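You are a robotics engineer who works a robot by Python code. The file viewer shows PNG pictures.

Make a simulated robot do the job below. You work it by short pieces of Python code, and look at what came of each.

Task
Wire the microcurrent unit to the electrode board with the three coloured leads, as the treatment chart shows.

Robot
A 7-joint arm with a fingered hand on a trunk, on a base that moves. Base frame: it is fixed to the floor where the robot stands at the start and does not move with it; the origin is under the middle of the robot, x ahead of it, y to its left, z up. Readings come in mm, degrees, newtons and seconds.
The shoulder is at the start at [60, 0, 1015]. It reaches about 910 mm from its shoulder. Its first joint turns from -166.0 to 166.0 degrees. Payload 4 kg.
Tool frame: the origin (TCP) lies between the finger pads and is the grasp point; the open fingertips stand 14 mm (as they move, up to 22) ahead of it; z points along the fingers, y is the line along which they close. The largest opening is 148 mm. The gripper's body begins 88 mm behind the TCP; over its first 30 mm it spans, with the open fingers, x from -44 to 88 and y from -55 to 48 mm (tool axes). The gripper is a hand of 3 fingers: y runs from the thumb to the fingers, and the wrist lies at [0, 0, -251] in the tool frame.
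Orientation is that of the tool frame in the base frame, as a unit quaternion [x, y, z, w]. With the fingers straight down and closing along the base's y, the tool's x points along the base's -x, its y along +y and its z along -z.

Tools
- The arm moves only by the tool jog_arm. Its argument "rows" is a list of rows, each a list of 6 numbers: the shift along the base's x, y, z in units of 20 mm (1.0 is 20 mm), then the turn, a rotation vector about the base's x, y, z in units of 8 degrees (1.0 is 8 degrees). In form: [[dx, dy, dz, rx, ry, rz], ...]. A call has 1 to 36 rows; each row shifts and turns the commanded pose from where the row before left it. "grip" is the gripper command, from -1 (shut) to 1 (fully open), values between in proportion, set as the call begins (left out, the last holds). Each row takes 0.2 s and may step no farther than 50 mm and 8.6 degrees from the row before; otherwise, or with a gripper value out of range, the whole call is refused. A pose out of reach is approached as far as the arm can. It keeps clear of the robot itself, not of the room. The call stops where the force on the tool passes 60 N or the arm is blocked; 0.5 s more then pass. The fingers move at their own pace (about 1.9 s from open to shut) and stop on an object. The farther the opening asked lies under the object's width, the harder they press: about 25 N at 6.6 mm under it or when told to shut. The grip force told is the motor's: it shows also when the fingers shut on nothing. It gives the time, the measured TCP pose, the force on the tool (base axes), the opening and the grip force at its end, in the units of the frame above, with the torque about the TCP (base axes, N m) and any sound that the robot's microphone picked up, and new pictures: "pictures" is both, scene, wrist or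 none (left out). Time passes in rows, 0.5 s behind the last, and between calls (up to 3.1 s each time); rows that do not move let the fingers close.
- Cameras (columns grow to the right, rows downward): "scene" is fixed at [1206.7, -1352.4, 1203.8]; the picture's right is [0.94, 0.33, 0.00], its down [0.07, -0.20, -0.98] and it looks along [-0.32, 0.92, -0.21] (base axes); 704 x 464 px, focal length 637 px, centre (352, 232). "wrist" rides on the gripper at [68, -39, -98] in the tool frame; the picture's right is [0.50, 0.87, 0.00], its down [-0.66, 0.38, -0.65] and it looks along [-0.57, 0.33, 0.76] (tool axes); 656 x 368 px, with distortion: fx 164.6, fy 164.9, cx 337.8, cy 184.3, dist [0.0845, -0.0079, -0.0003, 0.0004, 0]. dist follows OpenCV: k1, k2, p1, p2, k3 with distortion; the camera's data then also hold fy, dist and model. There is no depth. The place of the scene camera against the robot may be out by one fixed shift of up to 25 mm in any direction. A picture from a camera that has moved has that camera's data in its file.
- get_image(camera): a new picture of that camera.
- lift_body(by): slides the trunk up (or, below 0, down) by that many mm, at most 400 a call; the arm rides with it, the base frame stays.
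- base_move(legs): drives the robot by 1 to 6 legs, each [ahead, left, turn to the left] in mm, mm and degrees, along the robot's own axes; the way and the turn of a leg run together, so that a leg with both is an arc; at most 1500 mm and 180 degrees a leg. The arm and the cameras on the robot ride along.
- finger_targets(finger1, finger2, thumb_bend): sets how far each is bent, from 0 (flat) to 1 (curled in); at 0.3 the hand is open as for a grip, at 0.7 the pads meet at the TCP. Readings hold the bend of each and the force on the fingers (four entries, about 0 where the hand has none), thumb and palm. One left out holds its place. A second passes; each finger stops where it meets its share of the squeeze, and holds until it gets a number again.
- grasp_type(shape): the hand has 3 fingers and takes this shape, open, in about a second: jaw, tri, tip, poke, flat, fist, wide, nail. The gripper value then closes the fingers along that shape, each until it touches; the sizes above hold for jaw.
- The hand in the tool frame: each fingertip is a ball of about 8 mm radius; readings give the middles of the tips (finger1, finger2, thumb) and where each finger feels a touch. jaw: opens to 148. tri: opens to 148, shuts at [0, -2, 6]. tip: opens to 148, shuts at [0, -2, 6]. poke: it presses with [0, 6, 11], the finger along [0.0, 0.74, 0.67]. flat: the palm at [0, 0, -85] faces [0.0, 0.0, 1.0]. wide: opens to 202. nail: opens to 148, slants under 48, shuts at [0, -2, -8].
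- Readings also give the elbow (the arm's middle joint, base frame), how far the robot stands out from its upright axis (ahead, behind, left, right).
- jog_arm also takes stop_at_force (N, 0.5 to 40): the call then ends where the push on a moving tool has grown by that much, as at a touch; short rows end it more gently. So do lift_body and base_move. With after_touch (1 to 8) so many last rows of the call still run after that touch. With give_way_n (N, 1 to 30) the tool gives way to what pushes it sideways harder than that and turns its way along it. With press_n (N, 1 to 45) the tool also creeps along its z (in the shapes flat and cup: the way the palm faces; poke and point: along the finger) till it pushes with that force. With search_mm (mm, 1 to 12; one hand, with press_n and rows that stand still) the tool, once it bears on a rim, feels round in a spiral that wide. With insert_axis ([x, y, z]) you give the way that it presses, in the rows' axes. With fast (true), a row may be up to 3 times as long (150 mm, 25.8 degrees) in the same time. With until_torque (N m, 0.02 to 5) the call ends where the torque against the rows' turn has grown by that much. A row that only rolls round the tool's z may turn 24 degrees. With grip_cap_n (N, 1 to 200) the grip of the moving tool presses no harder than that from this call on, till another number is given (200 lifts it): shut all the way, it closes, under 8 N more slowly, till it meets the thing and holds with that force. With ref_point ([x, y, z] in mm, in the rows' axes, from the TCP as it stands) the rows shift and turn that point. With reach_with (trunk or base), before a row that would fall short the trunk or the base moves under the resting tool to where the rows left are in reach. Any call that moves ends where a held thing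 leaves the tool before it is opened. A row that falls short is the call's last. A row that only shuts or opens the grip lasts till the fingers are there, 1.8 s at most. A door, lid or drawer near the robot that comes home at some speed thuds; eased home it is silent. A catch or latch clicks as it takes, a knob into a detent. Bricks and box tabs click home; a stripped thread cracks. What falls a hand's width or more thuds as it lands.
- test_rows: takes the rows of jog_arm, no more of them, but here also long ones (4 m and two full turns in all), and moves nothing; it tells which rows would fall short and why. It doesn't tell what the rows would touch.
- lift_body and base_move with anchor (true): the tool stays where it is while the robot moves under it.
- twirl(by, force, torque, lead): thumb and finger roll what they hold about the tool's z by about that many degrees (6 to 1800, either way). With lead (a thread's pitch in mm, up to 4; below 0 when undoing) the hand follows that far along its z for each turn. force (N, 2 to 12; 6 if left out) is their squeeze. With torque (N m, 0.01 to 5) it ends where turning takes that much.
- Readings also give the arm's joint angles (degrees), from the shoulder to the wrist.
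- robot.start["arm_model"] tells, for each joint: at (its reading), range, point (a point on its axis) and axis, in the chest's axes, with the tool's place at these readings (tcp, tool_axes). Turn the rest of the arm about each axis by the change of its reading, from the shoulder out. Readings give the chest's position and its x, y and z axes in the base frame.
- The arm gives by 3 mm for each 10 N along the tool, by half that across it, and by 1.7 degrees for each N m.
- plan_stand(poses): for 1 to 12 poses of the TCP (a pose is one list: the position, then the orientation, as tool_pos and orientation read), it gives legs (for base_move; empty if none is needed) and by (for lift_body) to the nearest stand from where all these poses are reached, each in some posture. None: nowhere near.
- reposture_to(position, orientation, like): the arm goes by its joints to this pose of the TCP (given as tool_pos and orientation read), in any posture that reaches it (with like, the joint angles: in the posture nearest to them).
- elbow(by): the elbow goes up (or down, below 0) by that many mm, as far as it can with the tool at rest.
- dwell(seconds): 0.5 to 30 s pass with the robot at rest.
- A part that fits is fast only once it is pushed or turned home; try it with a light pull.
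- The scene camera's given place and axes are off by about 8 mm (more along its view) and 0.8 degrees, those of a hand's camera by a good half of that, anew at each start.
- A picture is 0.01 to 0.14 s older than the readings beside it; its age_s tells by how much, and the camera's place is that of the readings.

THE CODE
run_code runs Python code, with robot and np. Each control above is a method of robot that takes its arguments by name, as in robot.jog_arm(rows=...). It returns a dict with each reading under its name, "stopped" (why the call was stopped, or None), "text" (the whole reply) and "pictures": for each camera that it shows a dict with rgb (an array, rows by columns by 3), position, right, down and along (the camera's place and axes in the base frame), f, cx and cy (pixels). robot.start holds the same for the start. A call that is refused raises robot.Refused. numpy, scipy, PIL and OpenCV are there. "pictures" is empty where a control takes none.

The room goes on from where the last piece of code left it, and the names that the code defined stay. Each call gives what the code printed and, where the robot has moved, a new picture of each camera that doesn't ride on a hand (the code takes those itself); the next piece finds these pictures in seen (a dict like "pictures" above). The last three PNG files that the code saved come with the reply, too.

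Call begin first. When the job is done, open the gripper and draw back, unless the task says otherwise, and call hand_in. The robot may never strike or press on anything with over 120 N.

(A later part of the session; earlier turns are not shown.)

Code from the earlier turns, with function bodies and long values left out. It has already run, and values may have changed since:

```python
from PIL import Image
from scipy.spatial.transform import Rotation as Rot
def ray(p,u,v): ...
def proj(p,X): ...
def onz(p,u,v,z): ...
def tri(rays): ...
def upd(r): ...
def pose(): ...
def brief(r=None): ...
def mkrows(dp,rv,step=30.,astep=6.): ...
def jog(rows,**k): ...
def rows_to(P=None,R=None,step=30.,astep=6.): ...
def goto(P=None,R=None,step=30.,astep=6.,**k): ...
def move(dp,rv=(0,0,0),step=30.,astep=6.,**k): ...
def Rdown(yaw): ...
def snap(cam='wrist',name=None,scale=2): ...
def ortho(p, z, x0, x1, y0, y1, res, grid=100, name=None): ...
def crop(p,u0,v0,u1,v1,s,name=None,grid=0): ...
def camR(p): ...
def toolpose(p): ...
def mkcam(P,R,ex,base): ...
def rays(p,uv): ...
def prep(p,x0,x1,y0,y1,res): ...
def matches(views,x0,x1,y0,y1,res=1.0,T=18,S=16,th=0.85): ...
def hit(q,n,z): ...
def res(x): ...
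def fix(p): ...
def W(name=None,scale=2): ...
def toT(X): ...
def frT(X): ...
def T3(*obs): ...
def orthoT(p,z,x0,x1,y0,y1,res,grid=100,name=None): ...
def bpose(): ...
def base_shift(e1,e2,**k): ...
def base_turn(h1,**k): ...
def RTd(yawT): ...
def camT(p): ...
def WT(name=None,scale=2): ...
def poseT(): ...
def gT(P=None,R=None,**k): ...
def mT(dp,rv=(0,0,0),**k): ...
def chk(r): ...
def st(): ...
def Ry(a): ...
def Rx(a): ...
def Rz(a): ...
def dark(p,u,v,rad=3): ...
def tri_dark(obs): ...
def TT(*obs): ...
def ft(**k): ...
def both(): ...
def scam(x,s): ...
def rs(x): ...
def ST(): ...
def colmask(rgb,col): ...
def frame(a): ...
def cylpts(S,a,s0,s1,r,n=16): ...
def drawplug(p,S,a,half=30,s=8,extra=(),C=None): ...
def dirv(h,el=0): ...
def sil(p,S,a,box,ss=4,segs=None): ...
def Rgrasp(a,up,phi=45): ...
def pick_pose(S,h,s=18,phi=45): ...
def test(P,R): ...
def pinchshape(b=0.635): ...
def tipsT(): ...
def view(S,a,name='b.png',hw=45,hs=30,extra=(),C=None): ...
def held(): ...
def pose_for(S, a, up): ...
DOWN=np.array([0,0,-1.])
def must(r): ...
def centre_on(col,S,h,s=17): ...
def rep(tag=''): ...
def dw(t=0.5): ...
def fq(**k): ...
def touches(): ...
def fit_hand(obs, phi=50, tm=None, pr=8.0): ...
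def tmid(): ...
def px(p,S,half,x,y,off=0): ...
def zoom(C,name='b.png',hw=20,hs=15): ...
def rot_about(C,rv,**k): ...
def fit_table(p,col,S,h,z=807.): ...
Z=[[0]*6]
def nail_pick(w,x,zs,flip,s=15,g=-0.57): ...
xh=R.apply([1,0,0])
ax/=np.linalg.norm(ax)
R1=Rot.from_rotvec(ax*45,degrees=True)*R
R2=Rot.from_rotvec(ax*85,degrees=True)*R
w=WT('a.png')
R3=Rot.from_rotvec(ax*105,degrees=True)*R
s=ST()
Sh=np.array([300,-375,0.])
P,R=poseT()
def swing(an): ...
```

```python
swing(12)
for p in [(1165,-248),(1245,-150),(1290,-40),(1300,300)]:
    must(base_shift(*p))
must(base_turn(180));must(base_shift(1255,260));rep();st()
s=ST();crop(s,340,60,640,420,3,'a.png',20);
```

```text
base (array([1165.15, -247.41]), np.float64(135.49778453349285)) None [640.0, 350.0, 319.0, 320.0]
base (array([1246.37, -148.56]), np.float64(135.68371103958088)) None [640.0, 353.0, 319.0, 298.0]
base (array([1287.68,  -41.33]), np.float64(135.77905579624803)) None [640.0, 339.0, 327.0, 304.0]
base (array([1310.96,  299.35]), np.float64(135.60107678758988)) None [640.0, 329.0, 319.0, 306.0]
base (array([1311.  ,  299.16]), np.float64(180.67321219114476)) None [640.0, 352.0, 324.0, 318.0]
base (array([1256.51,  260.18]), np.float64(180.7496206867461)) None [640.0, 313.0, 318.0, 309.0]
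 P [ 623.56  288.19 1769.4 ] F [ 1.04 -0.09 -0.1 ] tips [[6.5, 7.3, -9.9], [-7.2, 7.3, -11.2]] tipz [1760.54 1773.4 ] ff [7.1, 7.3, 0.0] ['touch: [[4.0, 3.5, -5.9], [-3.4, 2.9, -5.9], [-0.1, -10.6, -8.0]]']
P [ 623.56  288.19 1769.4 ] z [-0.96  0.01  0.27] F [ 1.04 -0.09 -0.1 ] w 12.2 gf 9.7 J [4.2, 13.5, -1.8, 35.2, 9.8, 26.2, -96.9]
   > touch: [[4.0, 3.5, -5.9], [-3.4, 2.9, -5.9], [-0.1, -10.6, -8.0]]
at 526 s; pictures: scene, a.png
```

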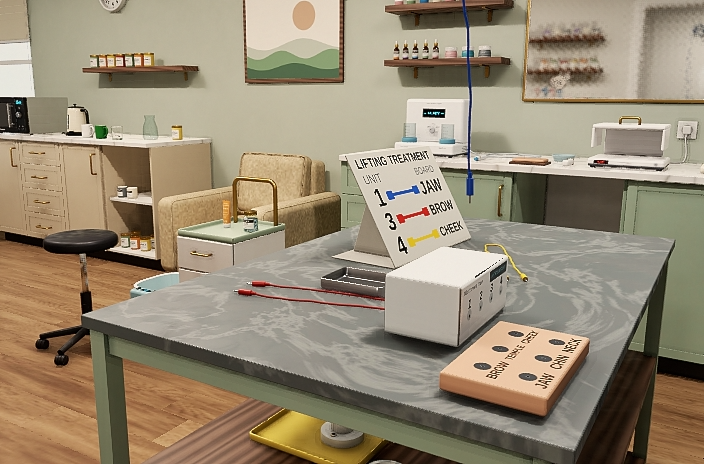

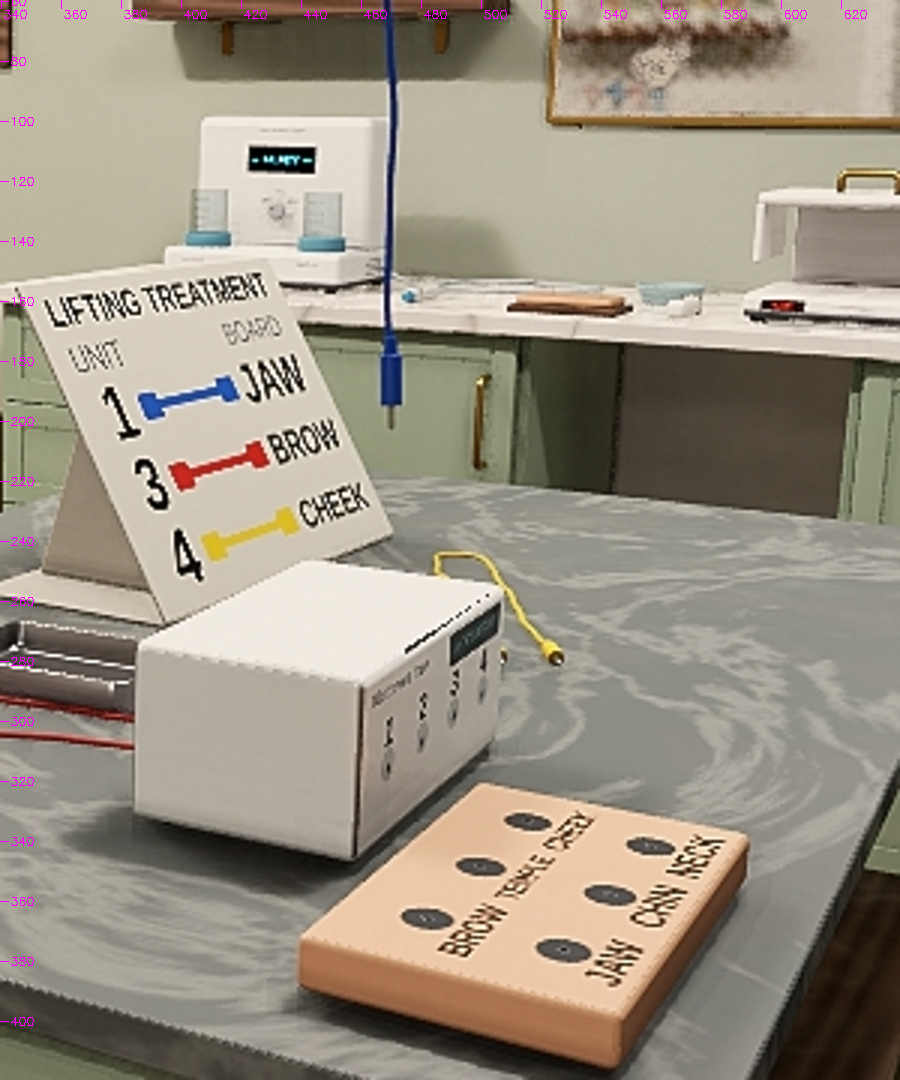

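```python
def onplane(p,u,v,k,val):
    o,d=ray(p,u,v);return o+d*(val-o[k])/d[k]
P,R=poseT()
tipH=onplane(s,469.7,202.7,1,P[1]-5);print(tipH,tipH-P)
print('front',onplane(s,459.3,288,0,668),onplane(s,457.5,346,0,668),onplane(s,507,255,0,668))
print('rear',onplane(s,385.5,274,1,213),onplane(s,385,332,1,213))
```

```text
[ 650.73  283.19 1033.19] [  27.17   -5.   -736.21]
front [668.   207.62 907.85] [668.   211.16 808.65] [668.   451.6  910.53]
rear [532.39 213.   909.06] [533.63 213.   804.85]
at 526 s; pictures: none, as the robot has not moved
```

```python
R0=poseT()[1]
must(gT([585,172,1700],step=5));dw(2)
must(gT([585,172,1560],step=6));dw(3);rep()
s=ST();crop(s,380,220,500,370,6,'a.png',10);print(proj(s,poseT()[0]+[27,-5,-736]))
```

```text
P [ 585.55  169.29 1558.2 ] F [ 0.03  0.17 -0.34] tips [[6.5, 7.3, -9.9], [-7.2, 7.3, -11.2]] tipz [1549.35 1562.22] ff [7.1, 7.2, 0.0] ['touch: [[3.7, 3.3, -6.2], [-3.1, 3.0, -6.0], [-0.2, -10.1, -7.4]]']
[414.4  340.54]
at 546 s; pictures: scene, a.png
```

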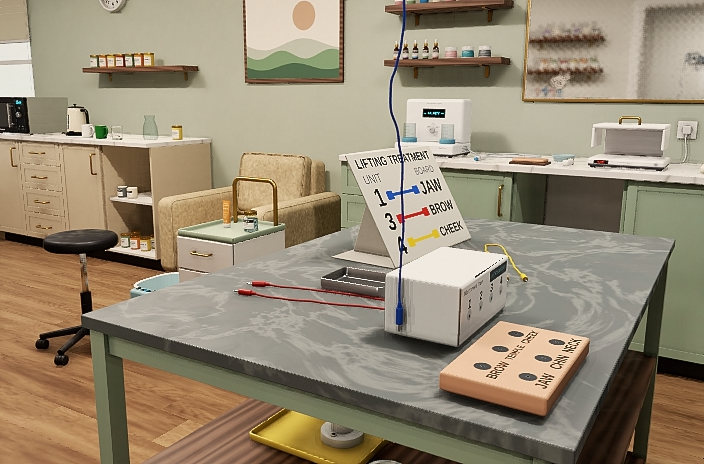

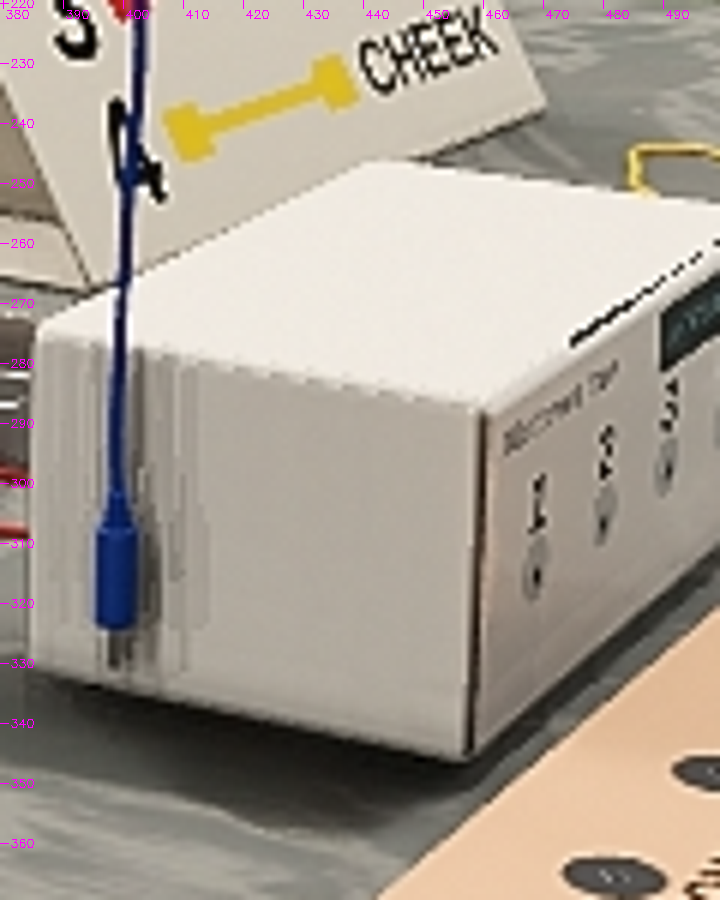

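```python
ims=[]
for i in range(4):
    dw(0.5);s=ST();ims.append(crop(s,370,200,450,370,4,None,10))
Image.fromarray(np.hstack(ims)).save('a.png')
for e in (170,185,200): print(onplane(s,398.5,331,1,e))
w=WT('b.png')
```

```text
[580.98 170.   830.1 ]
[573.54 185.   823.77]
[566.1  200.   817.43]
at 548 s; pictures: scene, a.png, b.png
```

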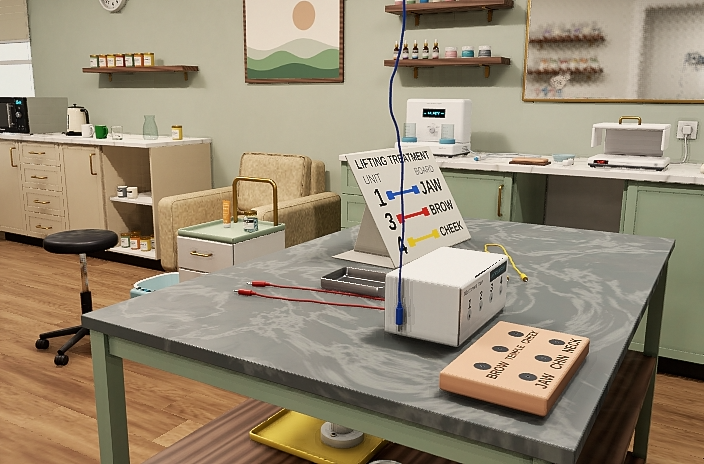

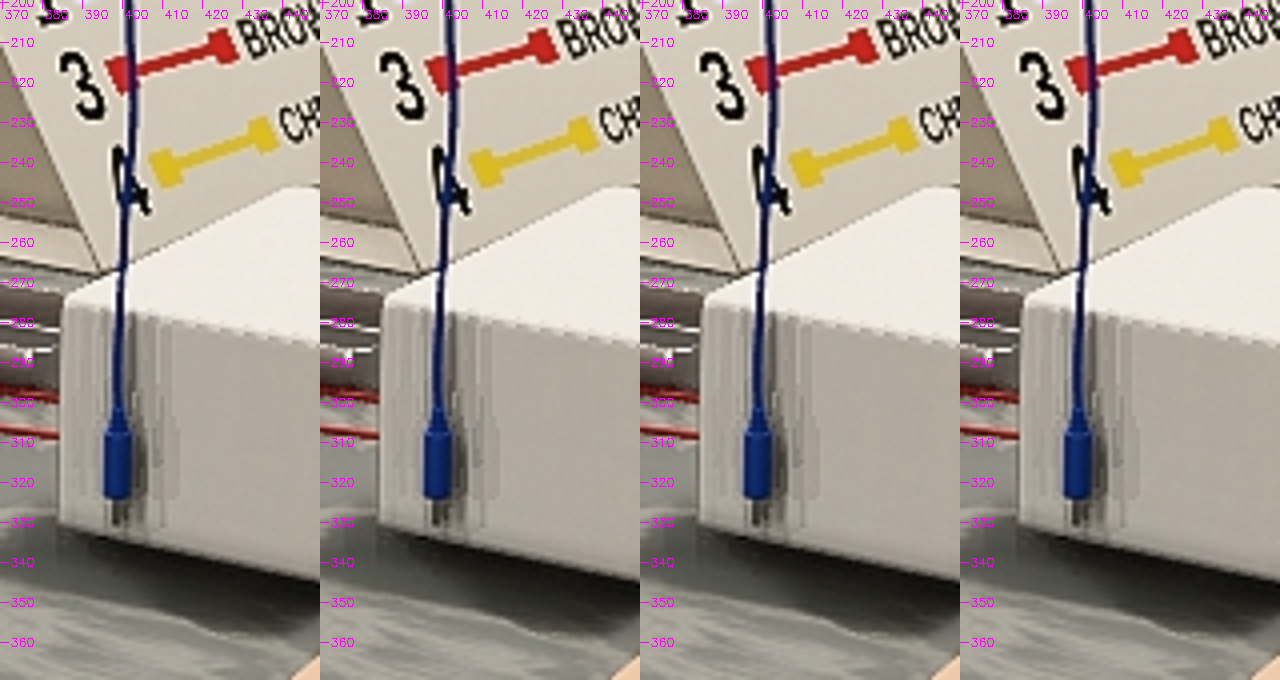

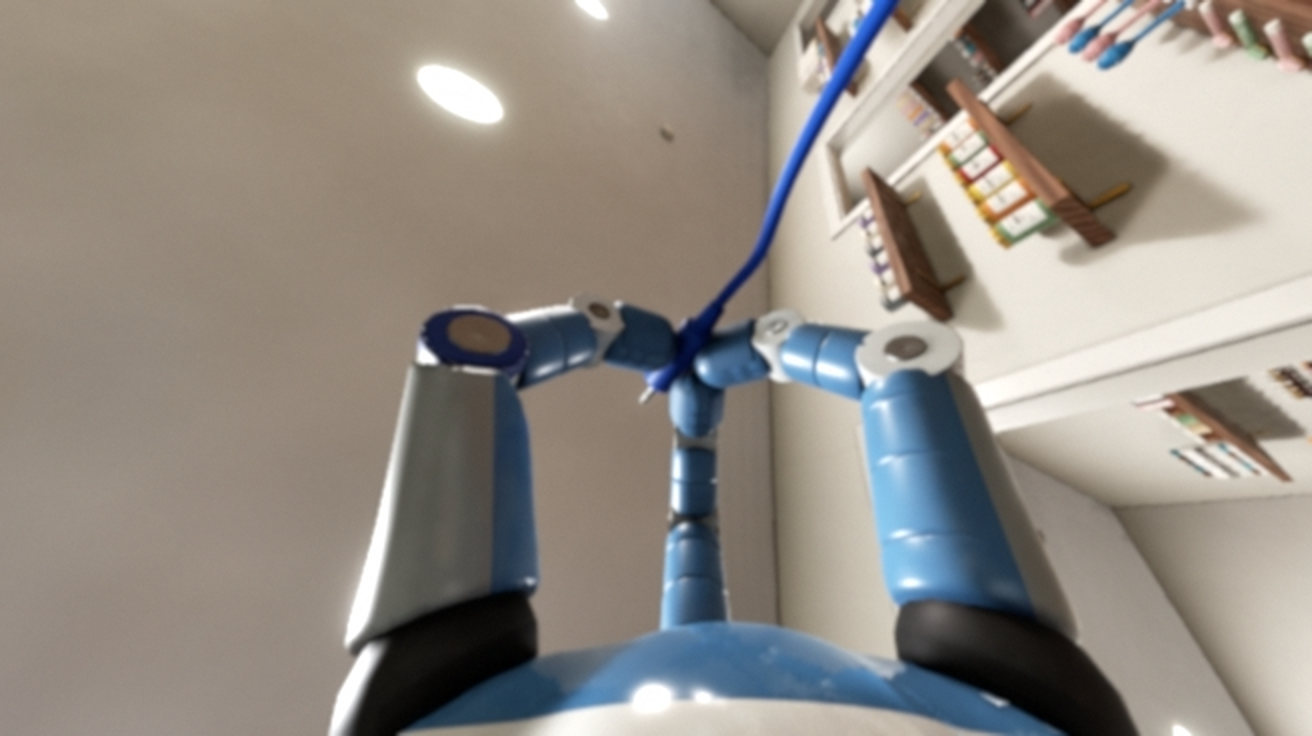

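```python
must(mT([35,-30,0],step=3));dw(1);s1=ST()
must(mT([0,0,-22],step=3));dw(1);s2=ST()
must(mT([0,80,-8],step=5));dw(1);s3=ST()
must(mT([0,80,-30],step=5));dw(1);s4=ST();rep()
Image.fromarray(np.hstack([crop(s,385,220,470,375,4,None,10) for s in (s1,s2,s3,s4)])).save('a.png')
```

```text
P [ 618.21  299.42 1499.2 ] F [ 0.02  0.18 -0.12] tips [[6.5, 7.3, -9.9], [-7.2, 7.3, -11.2]] tipz [1490.35 1503.22] ff [6.7, 7.4, 0.0] ['touch: [[3.8, 2.3, -6.4], [-3.0, 2.7, -5.6], [0.0, -10.0, -8.5]]']
at 565 s; pictures: scene, a.png
```

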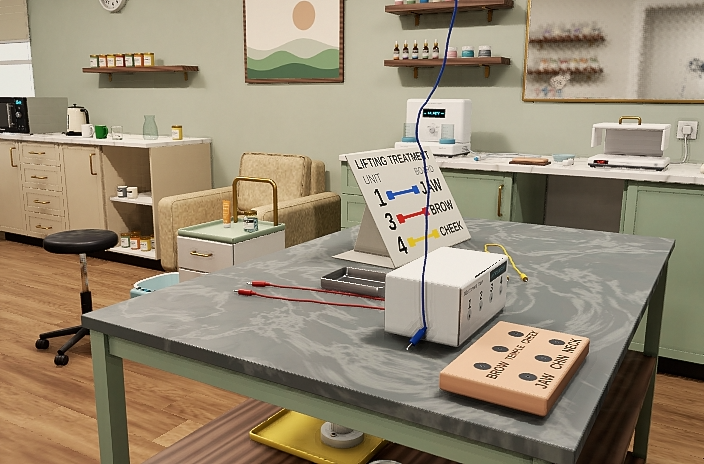

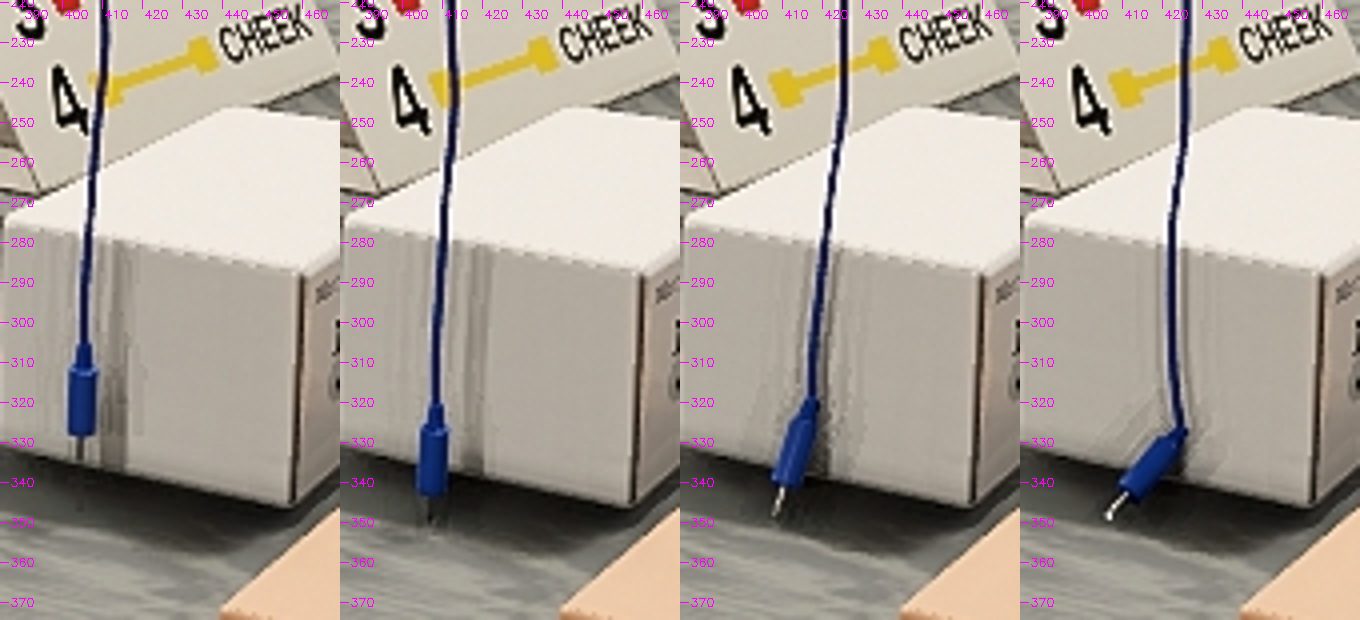

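```python
must(gT([620,180,1570],step=6));must(gT([620,180,1700],step=8))
must(gT([720,200,1700],step=8))
must(base_shift(1262,600));dw(2);rep();st()
must(gT([735,535,1560],step=8));dw(2)
s1=ST();crop(s1,440,180,680,340,5,'a.png',10);
```

```text
base (array([1261.4 ,  594.09]), np.float64(180.47993037869009)) None [543.0, 314.0, 328.0, 305.0]
 P [ 726.6  534.5 1699.5] F [-0.08 -0.19 -0.21] tips [[6.5, 7.3, -9.9], [-7.2, 7.3, -11.2]] tipz [1690.66 1703.53] ff [6.8, 7.4, 0.0] ['touch: [[3.4, 3.0, -6.4], [-2.9, 3.1, -4.7], [0.3, -10.1, -6.5]]']
P [ 726.6  534.5 1699.5] z [-0.96  0.02  0.26] F [-0.08 -0.19 -0.21] w 12.1 gf 10.3 J [-77.2, -20.9, -37.8, 81.5, -95.8, 35.6, -20.8]
   > touch: [[3.4, 3.0, -6.4], [-2.9, 3.1, -4.7], [0.3, -10.1, -6.5]]
at 589 s; pictures: scene, a.png
```

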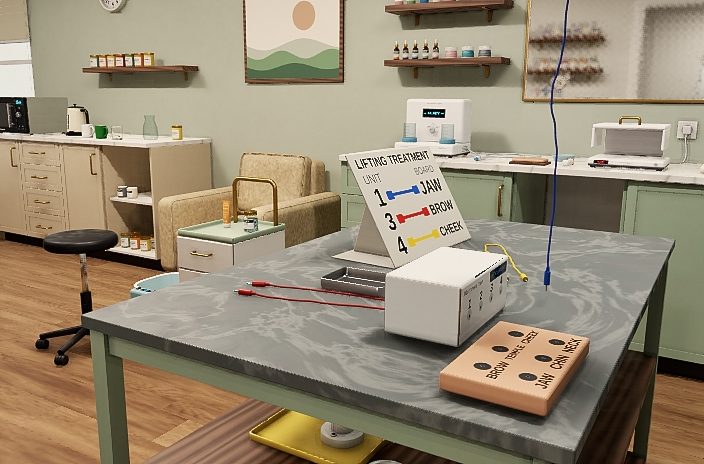

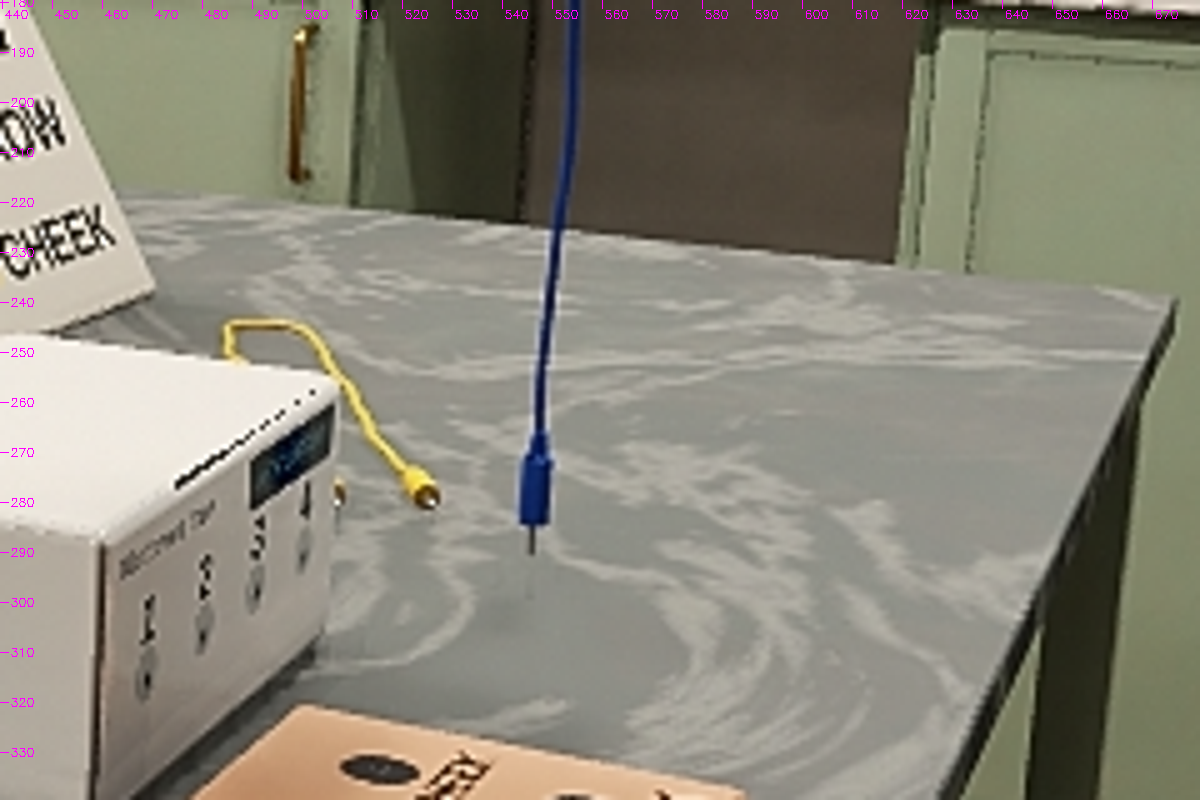

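```python
def Rtilt(yaw,t):  # Rdown(yaw), then tool x tipped down by t
    R=Rdown(yaw);x=R.apply([1,0,0]);ax=np.cross(x,DOWN);return Rot.from_rotvec(ax*t,degrees=True)*R
st()
for P,t in [([735,545,1536],100),([735,660,1490],90),([735,790,1370],70),([740,880,1260],55),([810,890,1180],45)]:
    R=Rtilt(0,t);test(P,R)
    must(gT(P,R,step=8,astep=2))
rep();st()
s1=ST();crop(s1,440,180,680,340,5,'a.png',10);
```

```text
P [ 734.51  534.34 1561.1 ] z [-0.96  0.01  0.26] F [-0.04 -0.05 -0.34] w 12.1 gf 10.1 J [-73.7, -31.0, -35.1, 113.7, -126.8, 44.5, 12.8]
   > touch: [[2.7, 3.6, -6.2], [-3.2, 2.5, -5.1], [0.4, -10.1, -7.3]]
every row is in reach
fingertips at the last pose, as now bent (base frame): [[1205.0, -57.0, 1527.0], [1208.0, -57.0, 1540.0], [1210.0, -35.0, 1534.0]]
every row is in reach
fingertips at the last pose, as now bent (base frame): [[1230.0, 56.0, 1483.0], [1231.0, 56.0, 1497.0], [1233.0, 77.0, 1490.0]]
every row is in reach
fingertips at the last pose, as now bent (base frame): [[1258.0, 182.0, 1367.0], [1254.0, 182.0, 1381.0], [1259.0, 204.0, 1373.0]]
every row is in reach
fingertips at the last pose, as now bent (base frame): [[1283.0, 267.0, 1261.0], [1276.0, 268.0, 1273.0], [1282.0, 289.0, 1266.0]]
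every row is in reach
fingertips at the last pose, as now bent (base frame): [[1352.0, 265.0, 1183.0], [1343.0, 267.0, 1194.0], [1351.0, 287.0, 1187.0]]
 P [ 811.62  891.06 1180.5 ] F [ 0.41  0.5  -0.2 ] tips [[6.5, 7.3, -9.9], [-7.2, 7.3, -11.2]] tipz [1182.86 1193.46] ff [6.7, 7.3, 0.0] ['touch: [[2.7, 3.0, -6.0], [-2.5, 3.8, -4.8], [-0.4, -9.5, -6.4]]']
P [ 811.62  891.06 1180.5 ] z [-0.71  0.01 -0.71] F [ 0.41  0.5  -0.2 ] w 12.1 gf 10.1 J [-64.1, -68.5, -66.9, 113.4, -65.6, 56.2, -83.8]
   > touch: [[2.7, 3.0, -6.0], [-2.5, 3.8, -4.8], [-0.4, -9.5, -6.4]]
at 606 s; pictures: scene, a.png
```

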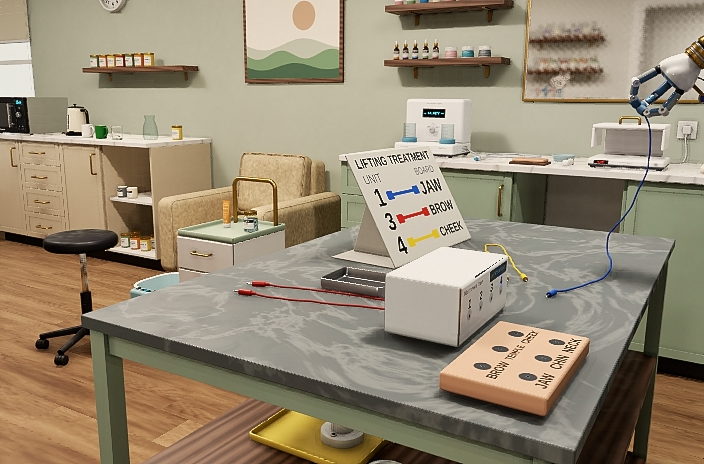

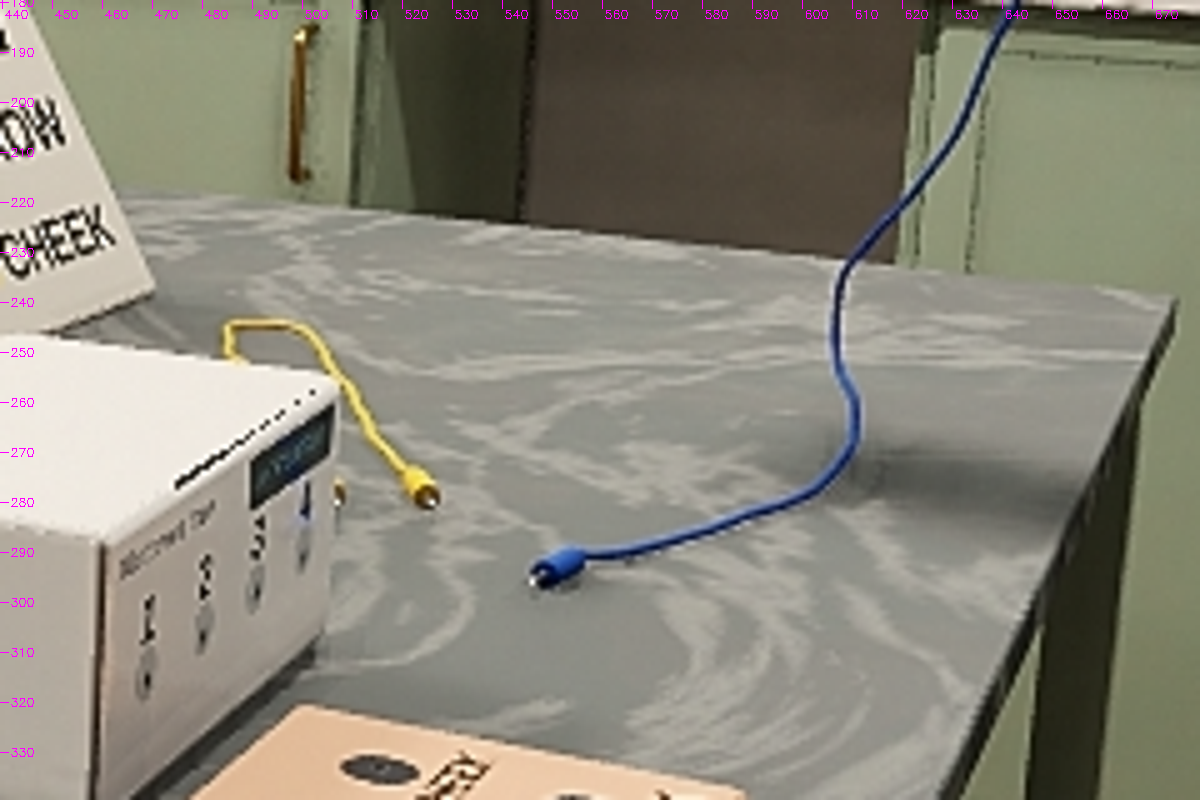

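```python
for P,y,t in [([740,900,1110],10,35),([720,760,1030],30,20),([750,600,930],55,5),([780,480,860],70,0)]:
    R=Rtilt(y,t);test(P,R)
    must(gT(P,R,step=8,astep=2))
rep();st()
s1=ST();crop(s1,440,180,680,340,5,'a.png',10);w=WT('b.png')
```

```text
every row is in reach
fingertips at the last pose, as now bent (base frame): [[1285.0, 290.0, 1114.0], [1274.0, 290.0, 1123.0], [1280.0, 312.0, 1117.0]]
every row is in reach
fingertips at the last pose, as now bent (base frame): [[1238.0, 162.0, 1037.0], [1226.0, 158.0, 1043.0], [1225.0, 181.0, 1039.0]]
every row is in reach
fingertips at the last pose, as now bent (base frame): [[1233.0, 1.0, 939.0], [1223.0, -8.0, 941.0], [1213.0, 13.0, 939.0]]
every row is in reach
fingertips at the last pose, as now bent (base frame): [[1236.0, -121.0, 871.0], [1229.0, -132.0, 872.0], [1214.0, -115.0, 870.0]]
 P [779.66 480.14 861.4 ] F [ 0.36 -0.23  0.  ] tips [[6.5, 7.3, -9.9], [-7.2, 7.3, -11.2]] tipz [871.34 872.59] ff [6.7, 7.4, 0.0] ['touch: [[2.9, 3.1, -5.0], [-3.0, 3.2, -4.7], [-0.6, -9.4, -7.2]]']
P [779.66 480.14 861.4 ] z [ 0.  0. -1.] F [ 0.36 -0.23  0.  ] w 12.1 gf 10.3 J [-145.6, -70.8, -110.6, 110.1, -77.5, 65.0, -90.6]
   > touch: [[2.9, 3.1, -5.0], [-3.0, 3.2, -4.7], [-0.6, -9.4, -7.2]]
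at 624 s; pictures: scene, a.png, b.png
```

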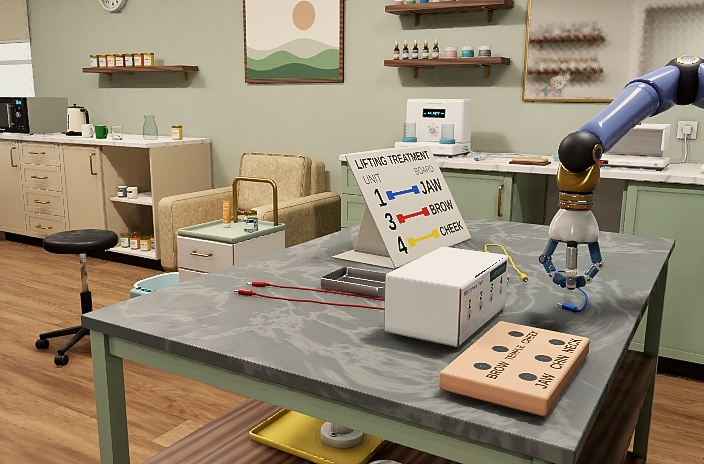

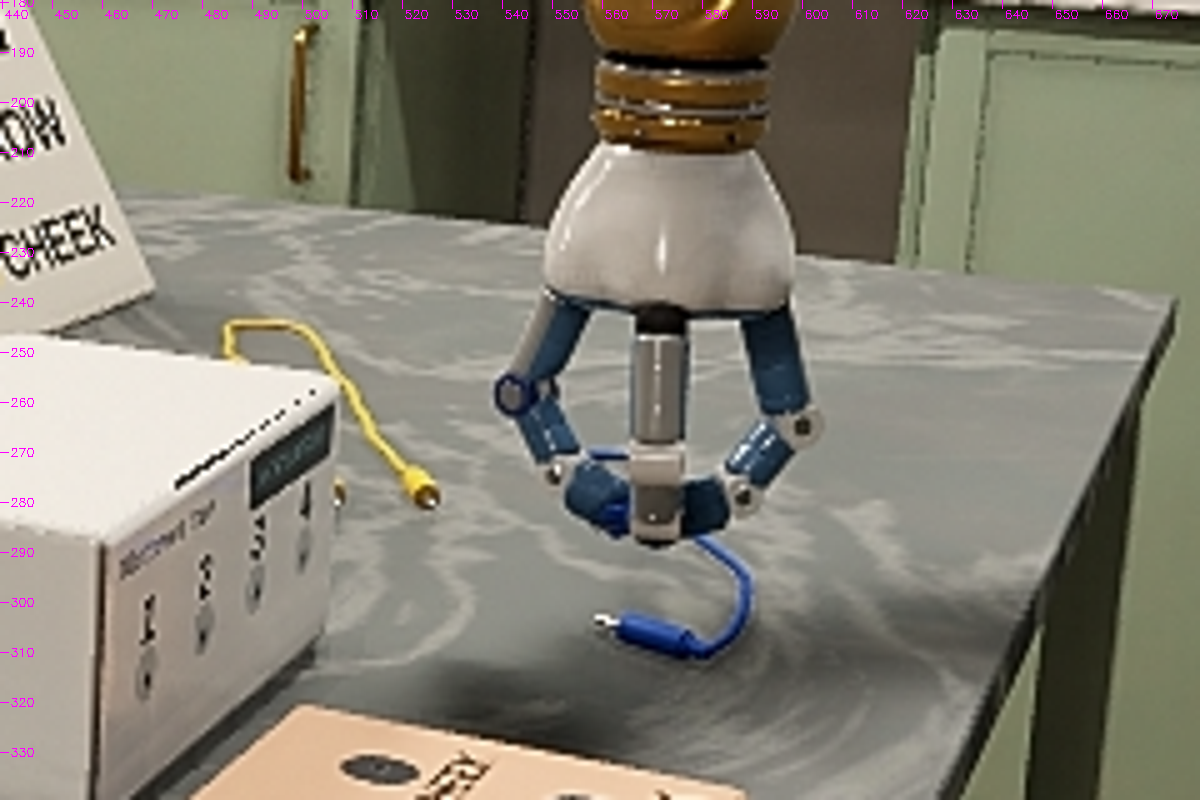

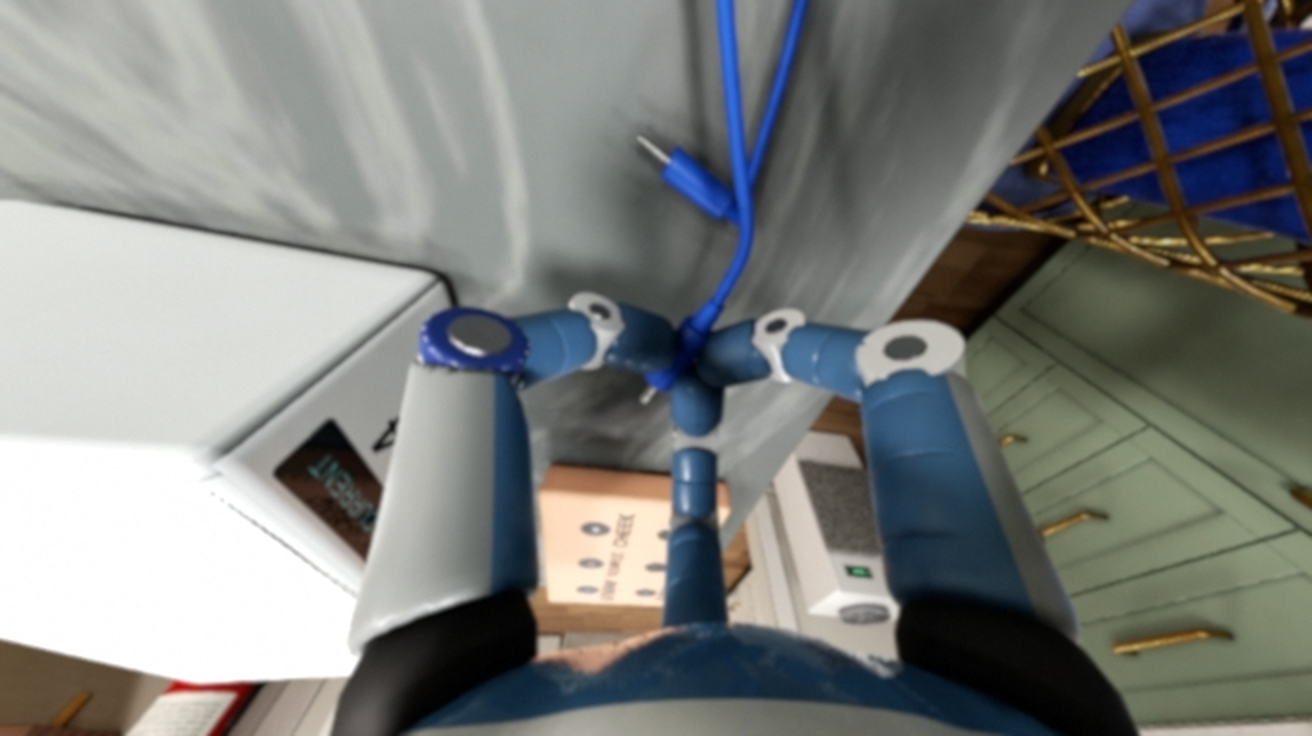

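```python
must(gT([690,560,830],Rdown(60),step=6));rep()
mT([0,0,-40],step=1.5,stop_at_force=2);rep()
jog(Z*8,grip=-0.55);rep()
must(mT([0,0,50],step=6));upd(robot.grasp_type(shape='wide'))
must(gT([760,600,1020],Rdown(30)));st()
w=WT('a.png');ortho(w,805,450,950,300,1050,0.8,50,'b.png');
```

```text
P [689.32 558.88 828.5 ] F [ 0.15  0.24 -0.4 ] tips [[6.5, 7.3, -9.9], [-7.2, 7.3, -11.2]] tipz [838.36 839.65] ff [6.8, 7.4, 0.0] ['touch: [[3.3, 3.3, -5.0], [-2.8, 3.3, -4.9], [0.4, -10.1, -6.8]]']
   ! stopped in row 20: the force on the tool changed by as much as was asked; the commanded pose now lies on the row's line, as far along as the tool got
 P [690.76 559.29 800.4 ] F [-0.47  0.31  1.3 ] tips [[6.5, 7.3, -9.9], [-7.2, 7.3, -11.2]] tipz [810.28 811.54] ff [7.1, 7.7, 0.0] ['touch: [[3.1, 4.0, -5.6], [-3.4, 2.8, -4.6], [0.4, -10.6, -6.9]]']
 P [690.66 559.27 800.1 ] F [-0.04 -0.06  0.41] tips [[20.8, 13.2, -8.0], [-20.0, 11.4, -7.9]] tipz [808.03 807.92] ff [0.0, 0.0, 0.1] []
P [ 759.22  602.26 1018.2 ] z [ 0.   -0.01 -1.  ] F [ 0.1   0.02 -0.1 ] w 202.0 gf 0.1 J [-125.4, -51.9, -100.5, 104.9, -53.8, 72.6, -78.4]
at 643 s; pictures: scene, a.png, b.png
```

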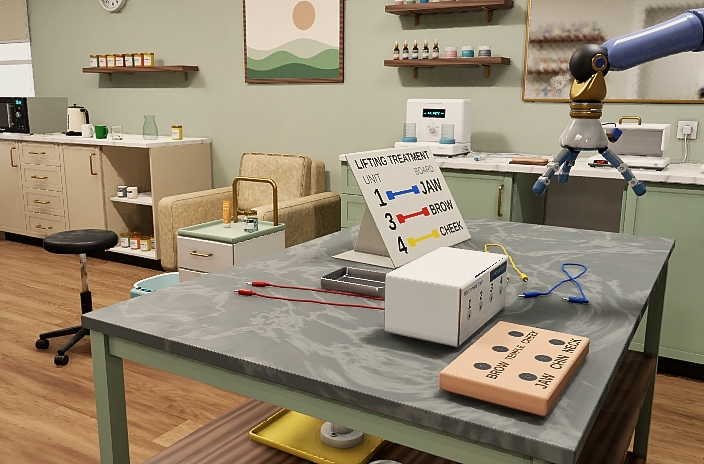

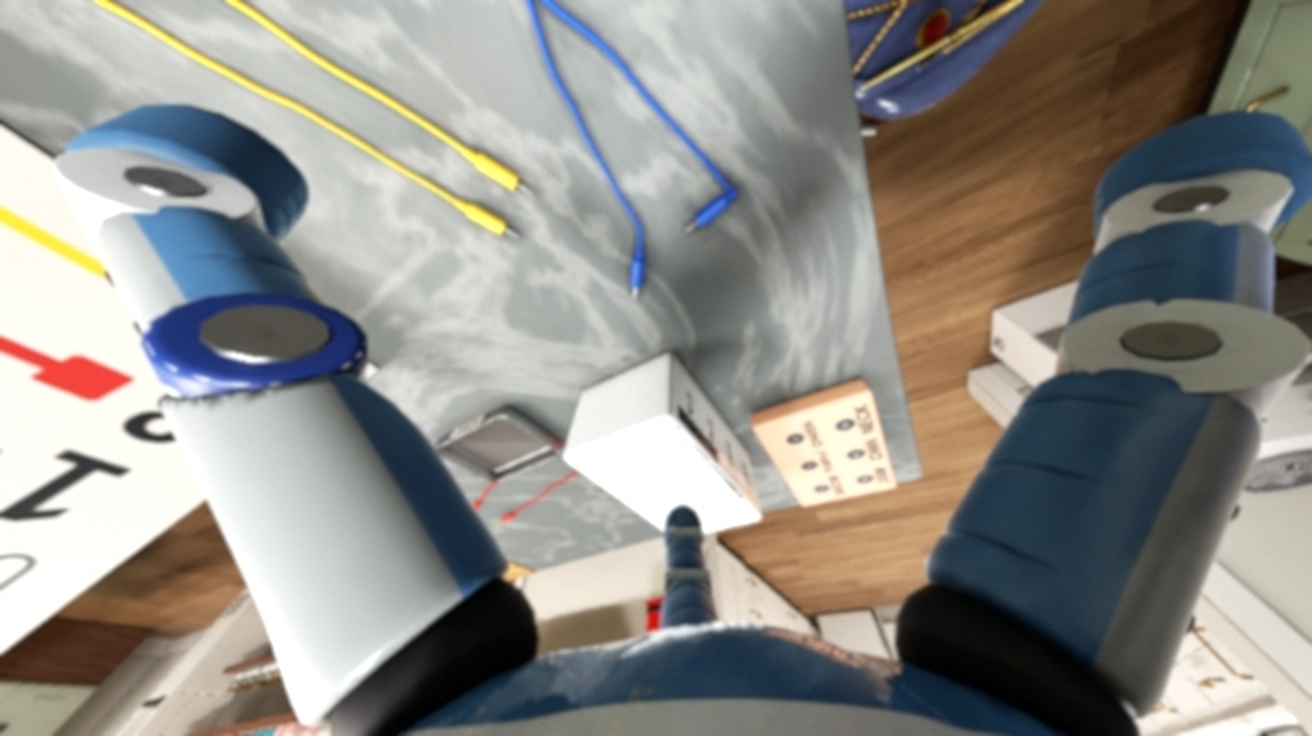

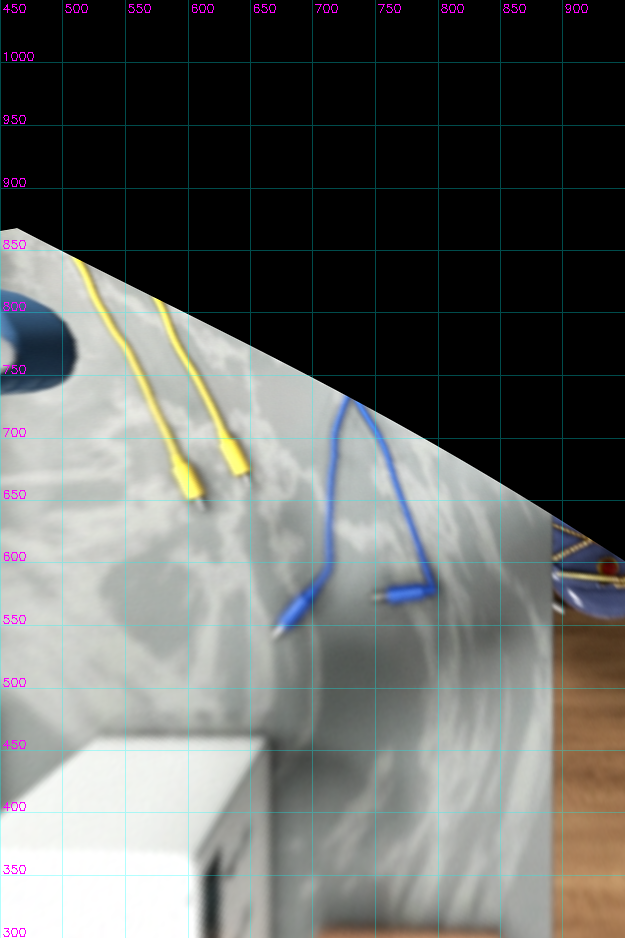

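```python
must(gT([780,600,1200],Rdown(-60)));st()
P,R=pose()
r=upd(robot.reposture_to(position=list(map(float,P)),orientation=list(map(float,R.as_quat())),like=[0,15,0,85,0,80,-30]));st()
r=upd(robot.lift_body(by=-110));base_shift(1290,430);st();print(r['trunk travel left (down, up)'])
```

```text
P [ 778.55  599.82 1201.2 ] z [ 0.01  0.   -1.  ] F [-0.09 -0.53  0.1 ] w 202.0 gf 0.0 J [-123.7, -24.7, -104.7, 88.2, -23.9, 85.8, -9.9]
P [ 778.47  600.22 1200.9 ] z [ 0.01  0.01 -1.  ] F [-0.49 -0.1   0.4 ] w 202.0 gf 0.1 J [-3.4, 10.9, -5.4, 88.2, 0.7, 81.3, -31.5]
base (array([1291.24,  430.62]), np.float64(180.56871643297038)) None [592.0, 320.0, 319.0, 324.0]
P [ 808.21  435.29 1092.1 ] z [ 0.01  0.01 -1.  ] F [-0.1   0.49 -0.4 ] w 202.0 gf 0.1 J [-1.1, 10.9, -2.6, 88.1, 0.1, 81.3, -31.0]
[-468.0, 122.0]
at 654 s; pictures: scene
```

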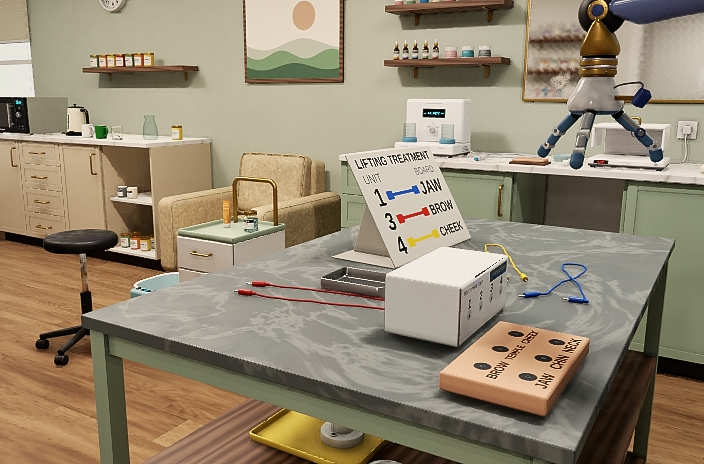

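```python
must(gT([770,575,870],Rdown(-30)));dw();w=WT();x=fit_table(w,'blue',(759,573),187);print(x)
mT([0,0,40]);pinchshape(0.66);ft(finger1=0.66,finger2=0.66)
Pp,Rp=pick_pose(x[:2],x[2],s=17,phi=50)
must(gT(Pp+[0,0,70],Rp,astep=5));must(gT(Pp+[0,0,16],Rp,step=10));dw();st()
x,d=centre_on('blue',x[:2],x[2]);S_,a_=np.array([x[0],x[1],807]),dirv(x[2])
w,s=view(S_,a_,'a.png',extra=tipsT()[:2])
```

```text
[760.17 574.11 189.44]
{'finger1': 0.66, 'finger2': 0.66} -> [0.57, 0.57, 1.0] [[27.4, 15.5, 8.1], [-25.4, 15.1, 7.8], [0.5, 29.4, -38.7]] [0.0, 0.0, 0.1, 0.0, 0.0, 0.0] 40.8 0.1 None
{'finger1': 0.66, 'finger2': 0.66} -> [0.66, 0.66, 1.0] [[13.7, 7.7, 6.4], [-14.0, 8.8, 5.6], [0.5, 29.4, -38.7]] [0.0, 0.0, 0.1, 0.0, 0.0, 0.0] 36.5 0.1 None
P [773.78 578.98 833.9 ] z [-0.63 -0.1  -0.77] F [-0.03  0.11  0.26] w 35.9 gf 0.2 J [54.4, 30.5, 26.7, 130.0, -58.8, -15.2, -162.1]
fit [762.46 573.42 192.51] corr [ 2.57 -2.25  0.  ]
at 676 s; pictures: scene, a.png
```

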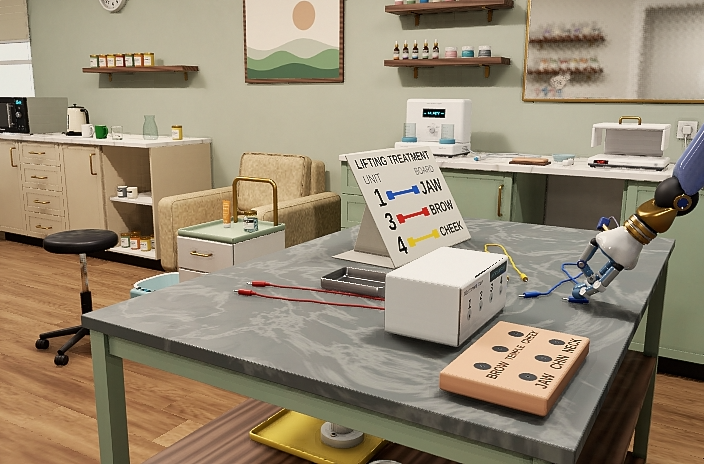

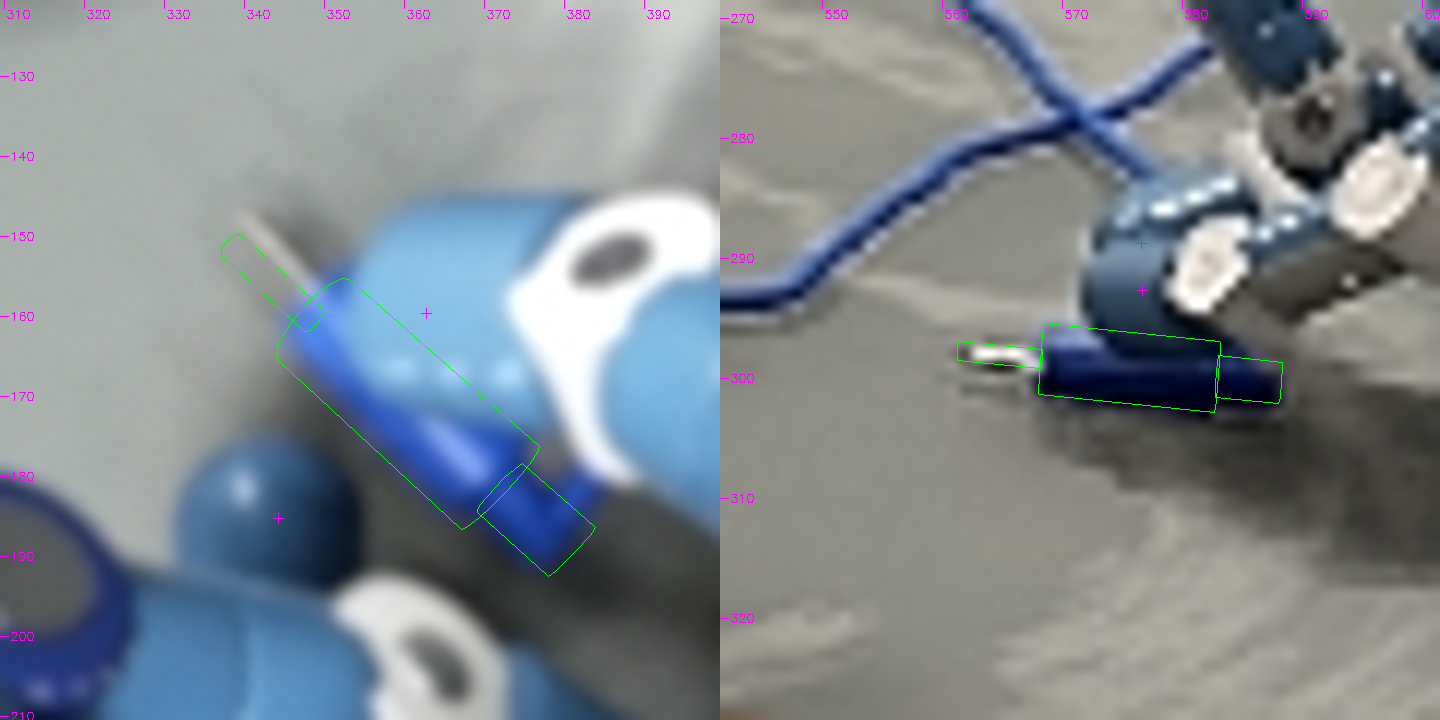

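```python
mT([0,0,40]);r=upd(robot.lift_body(by=-190,anchor=True));st();print(r['trunk travel left (down, up)'],toT(r['elbow']))
must(gT(Pp+[0,0,26],Rp,step=8));dw();st()
w,s=view(S_,a_,'a.png',extra=tipsT()[:2])
```

```text
P [773.16 577.11 875.  ] z [-0.63 -0.1  -0.77] F [ 0.52 -0.5   0.5 ] w 36.3 gf 0.1 J [50.3, 0.7, 19.7, 115.8, -139.4, -38.3, -66.3]
[-277.0, 313.0] [1195.59  451.08 1179.8 ]
P [774.38 578.59 844.3 ] z [-0.64 -0.11 -0.76] F [-0.19 -0.4   0.2 ] w 35.5 gf 0.1 J [50.2, 2.6, 19.6, 119.7, -134.0, -33.9, -73.2]
at 682 s; pictures: scene, a.png
```

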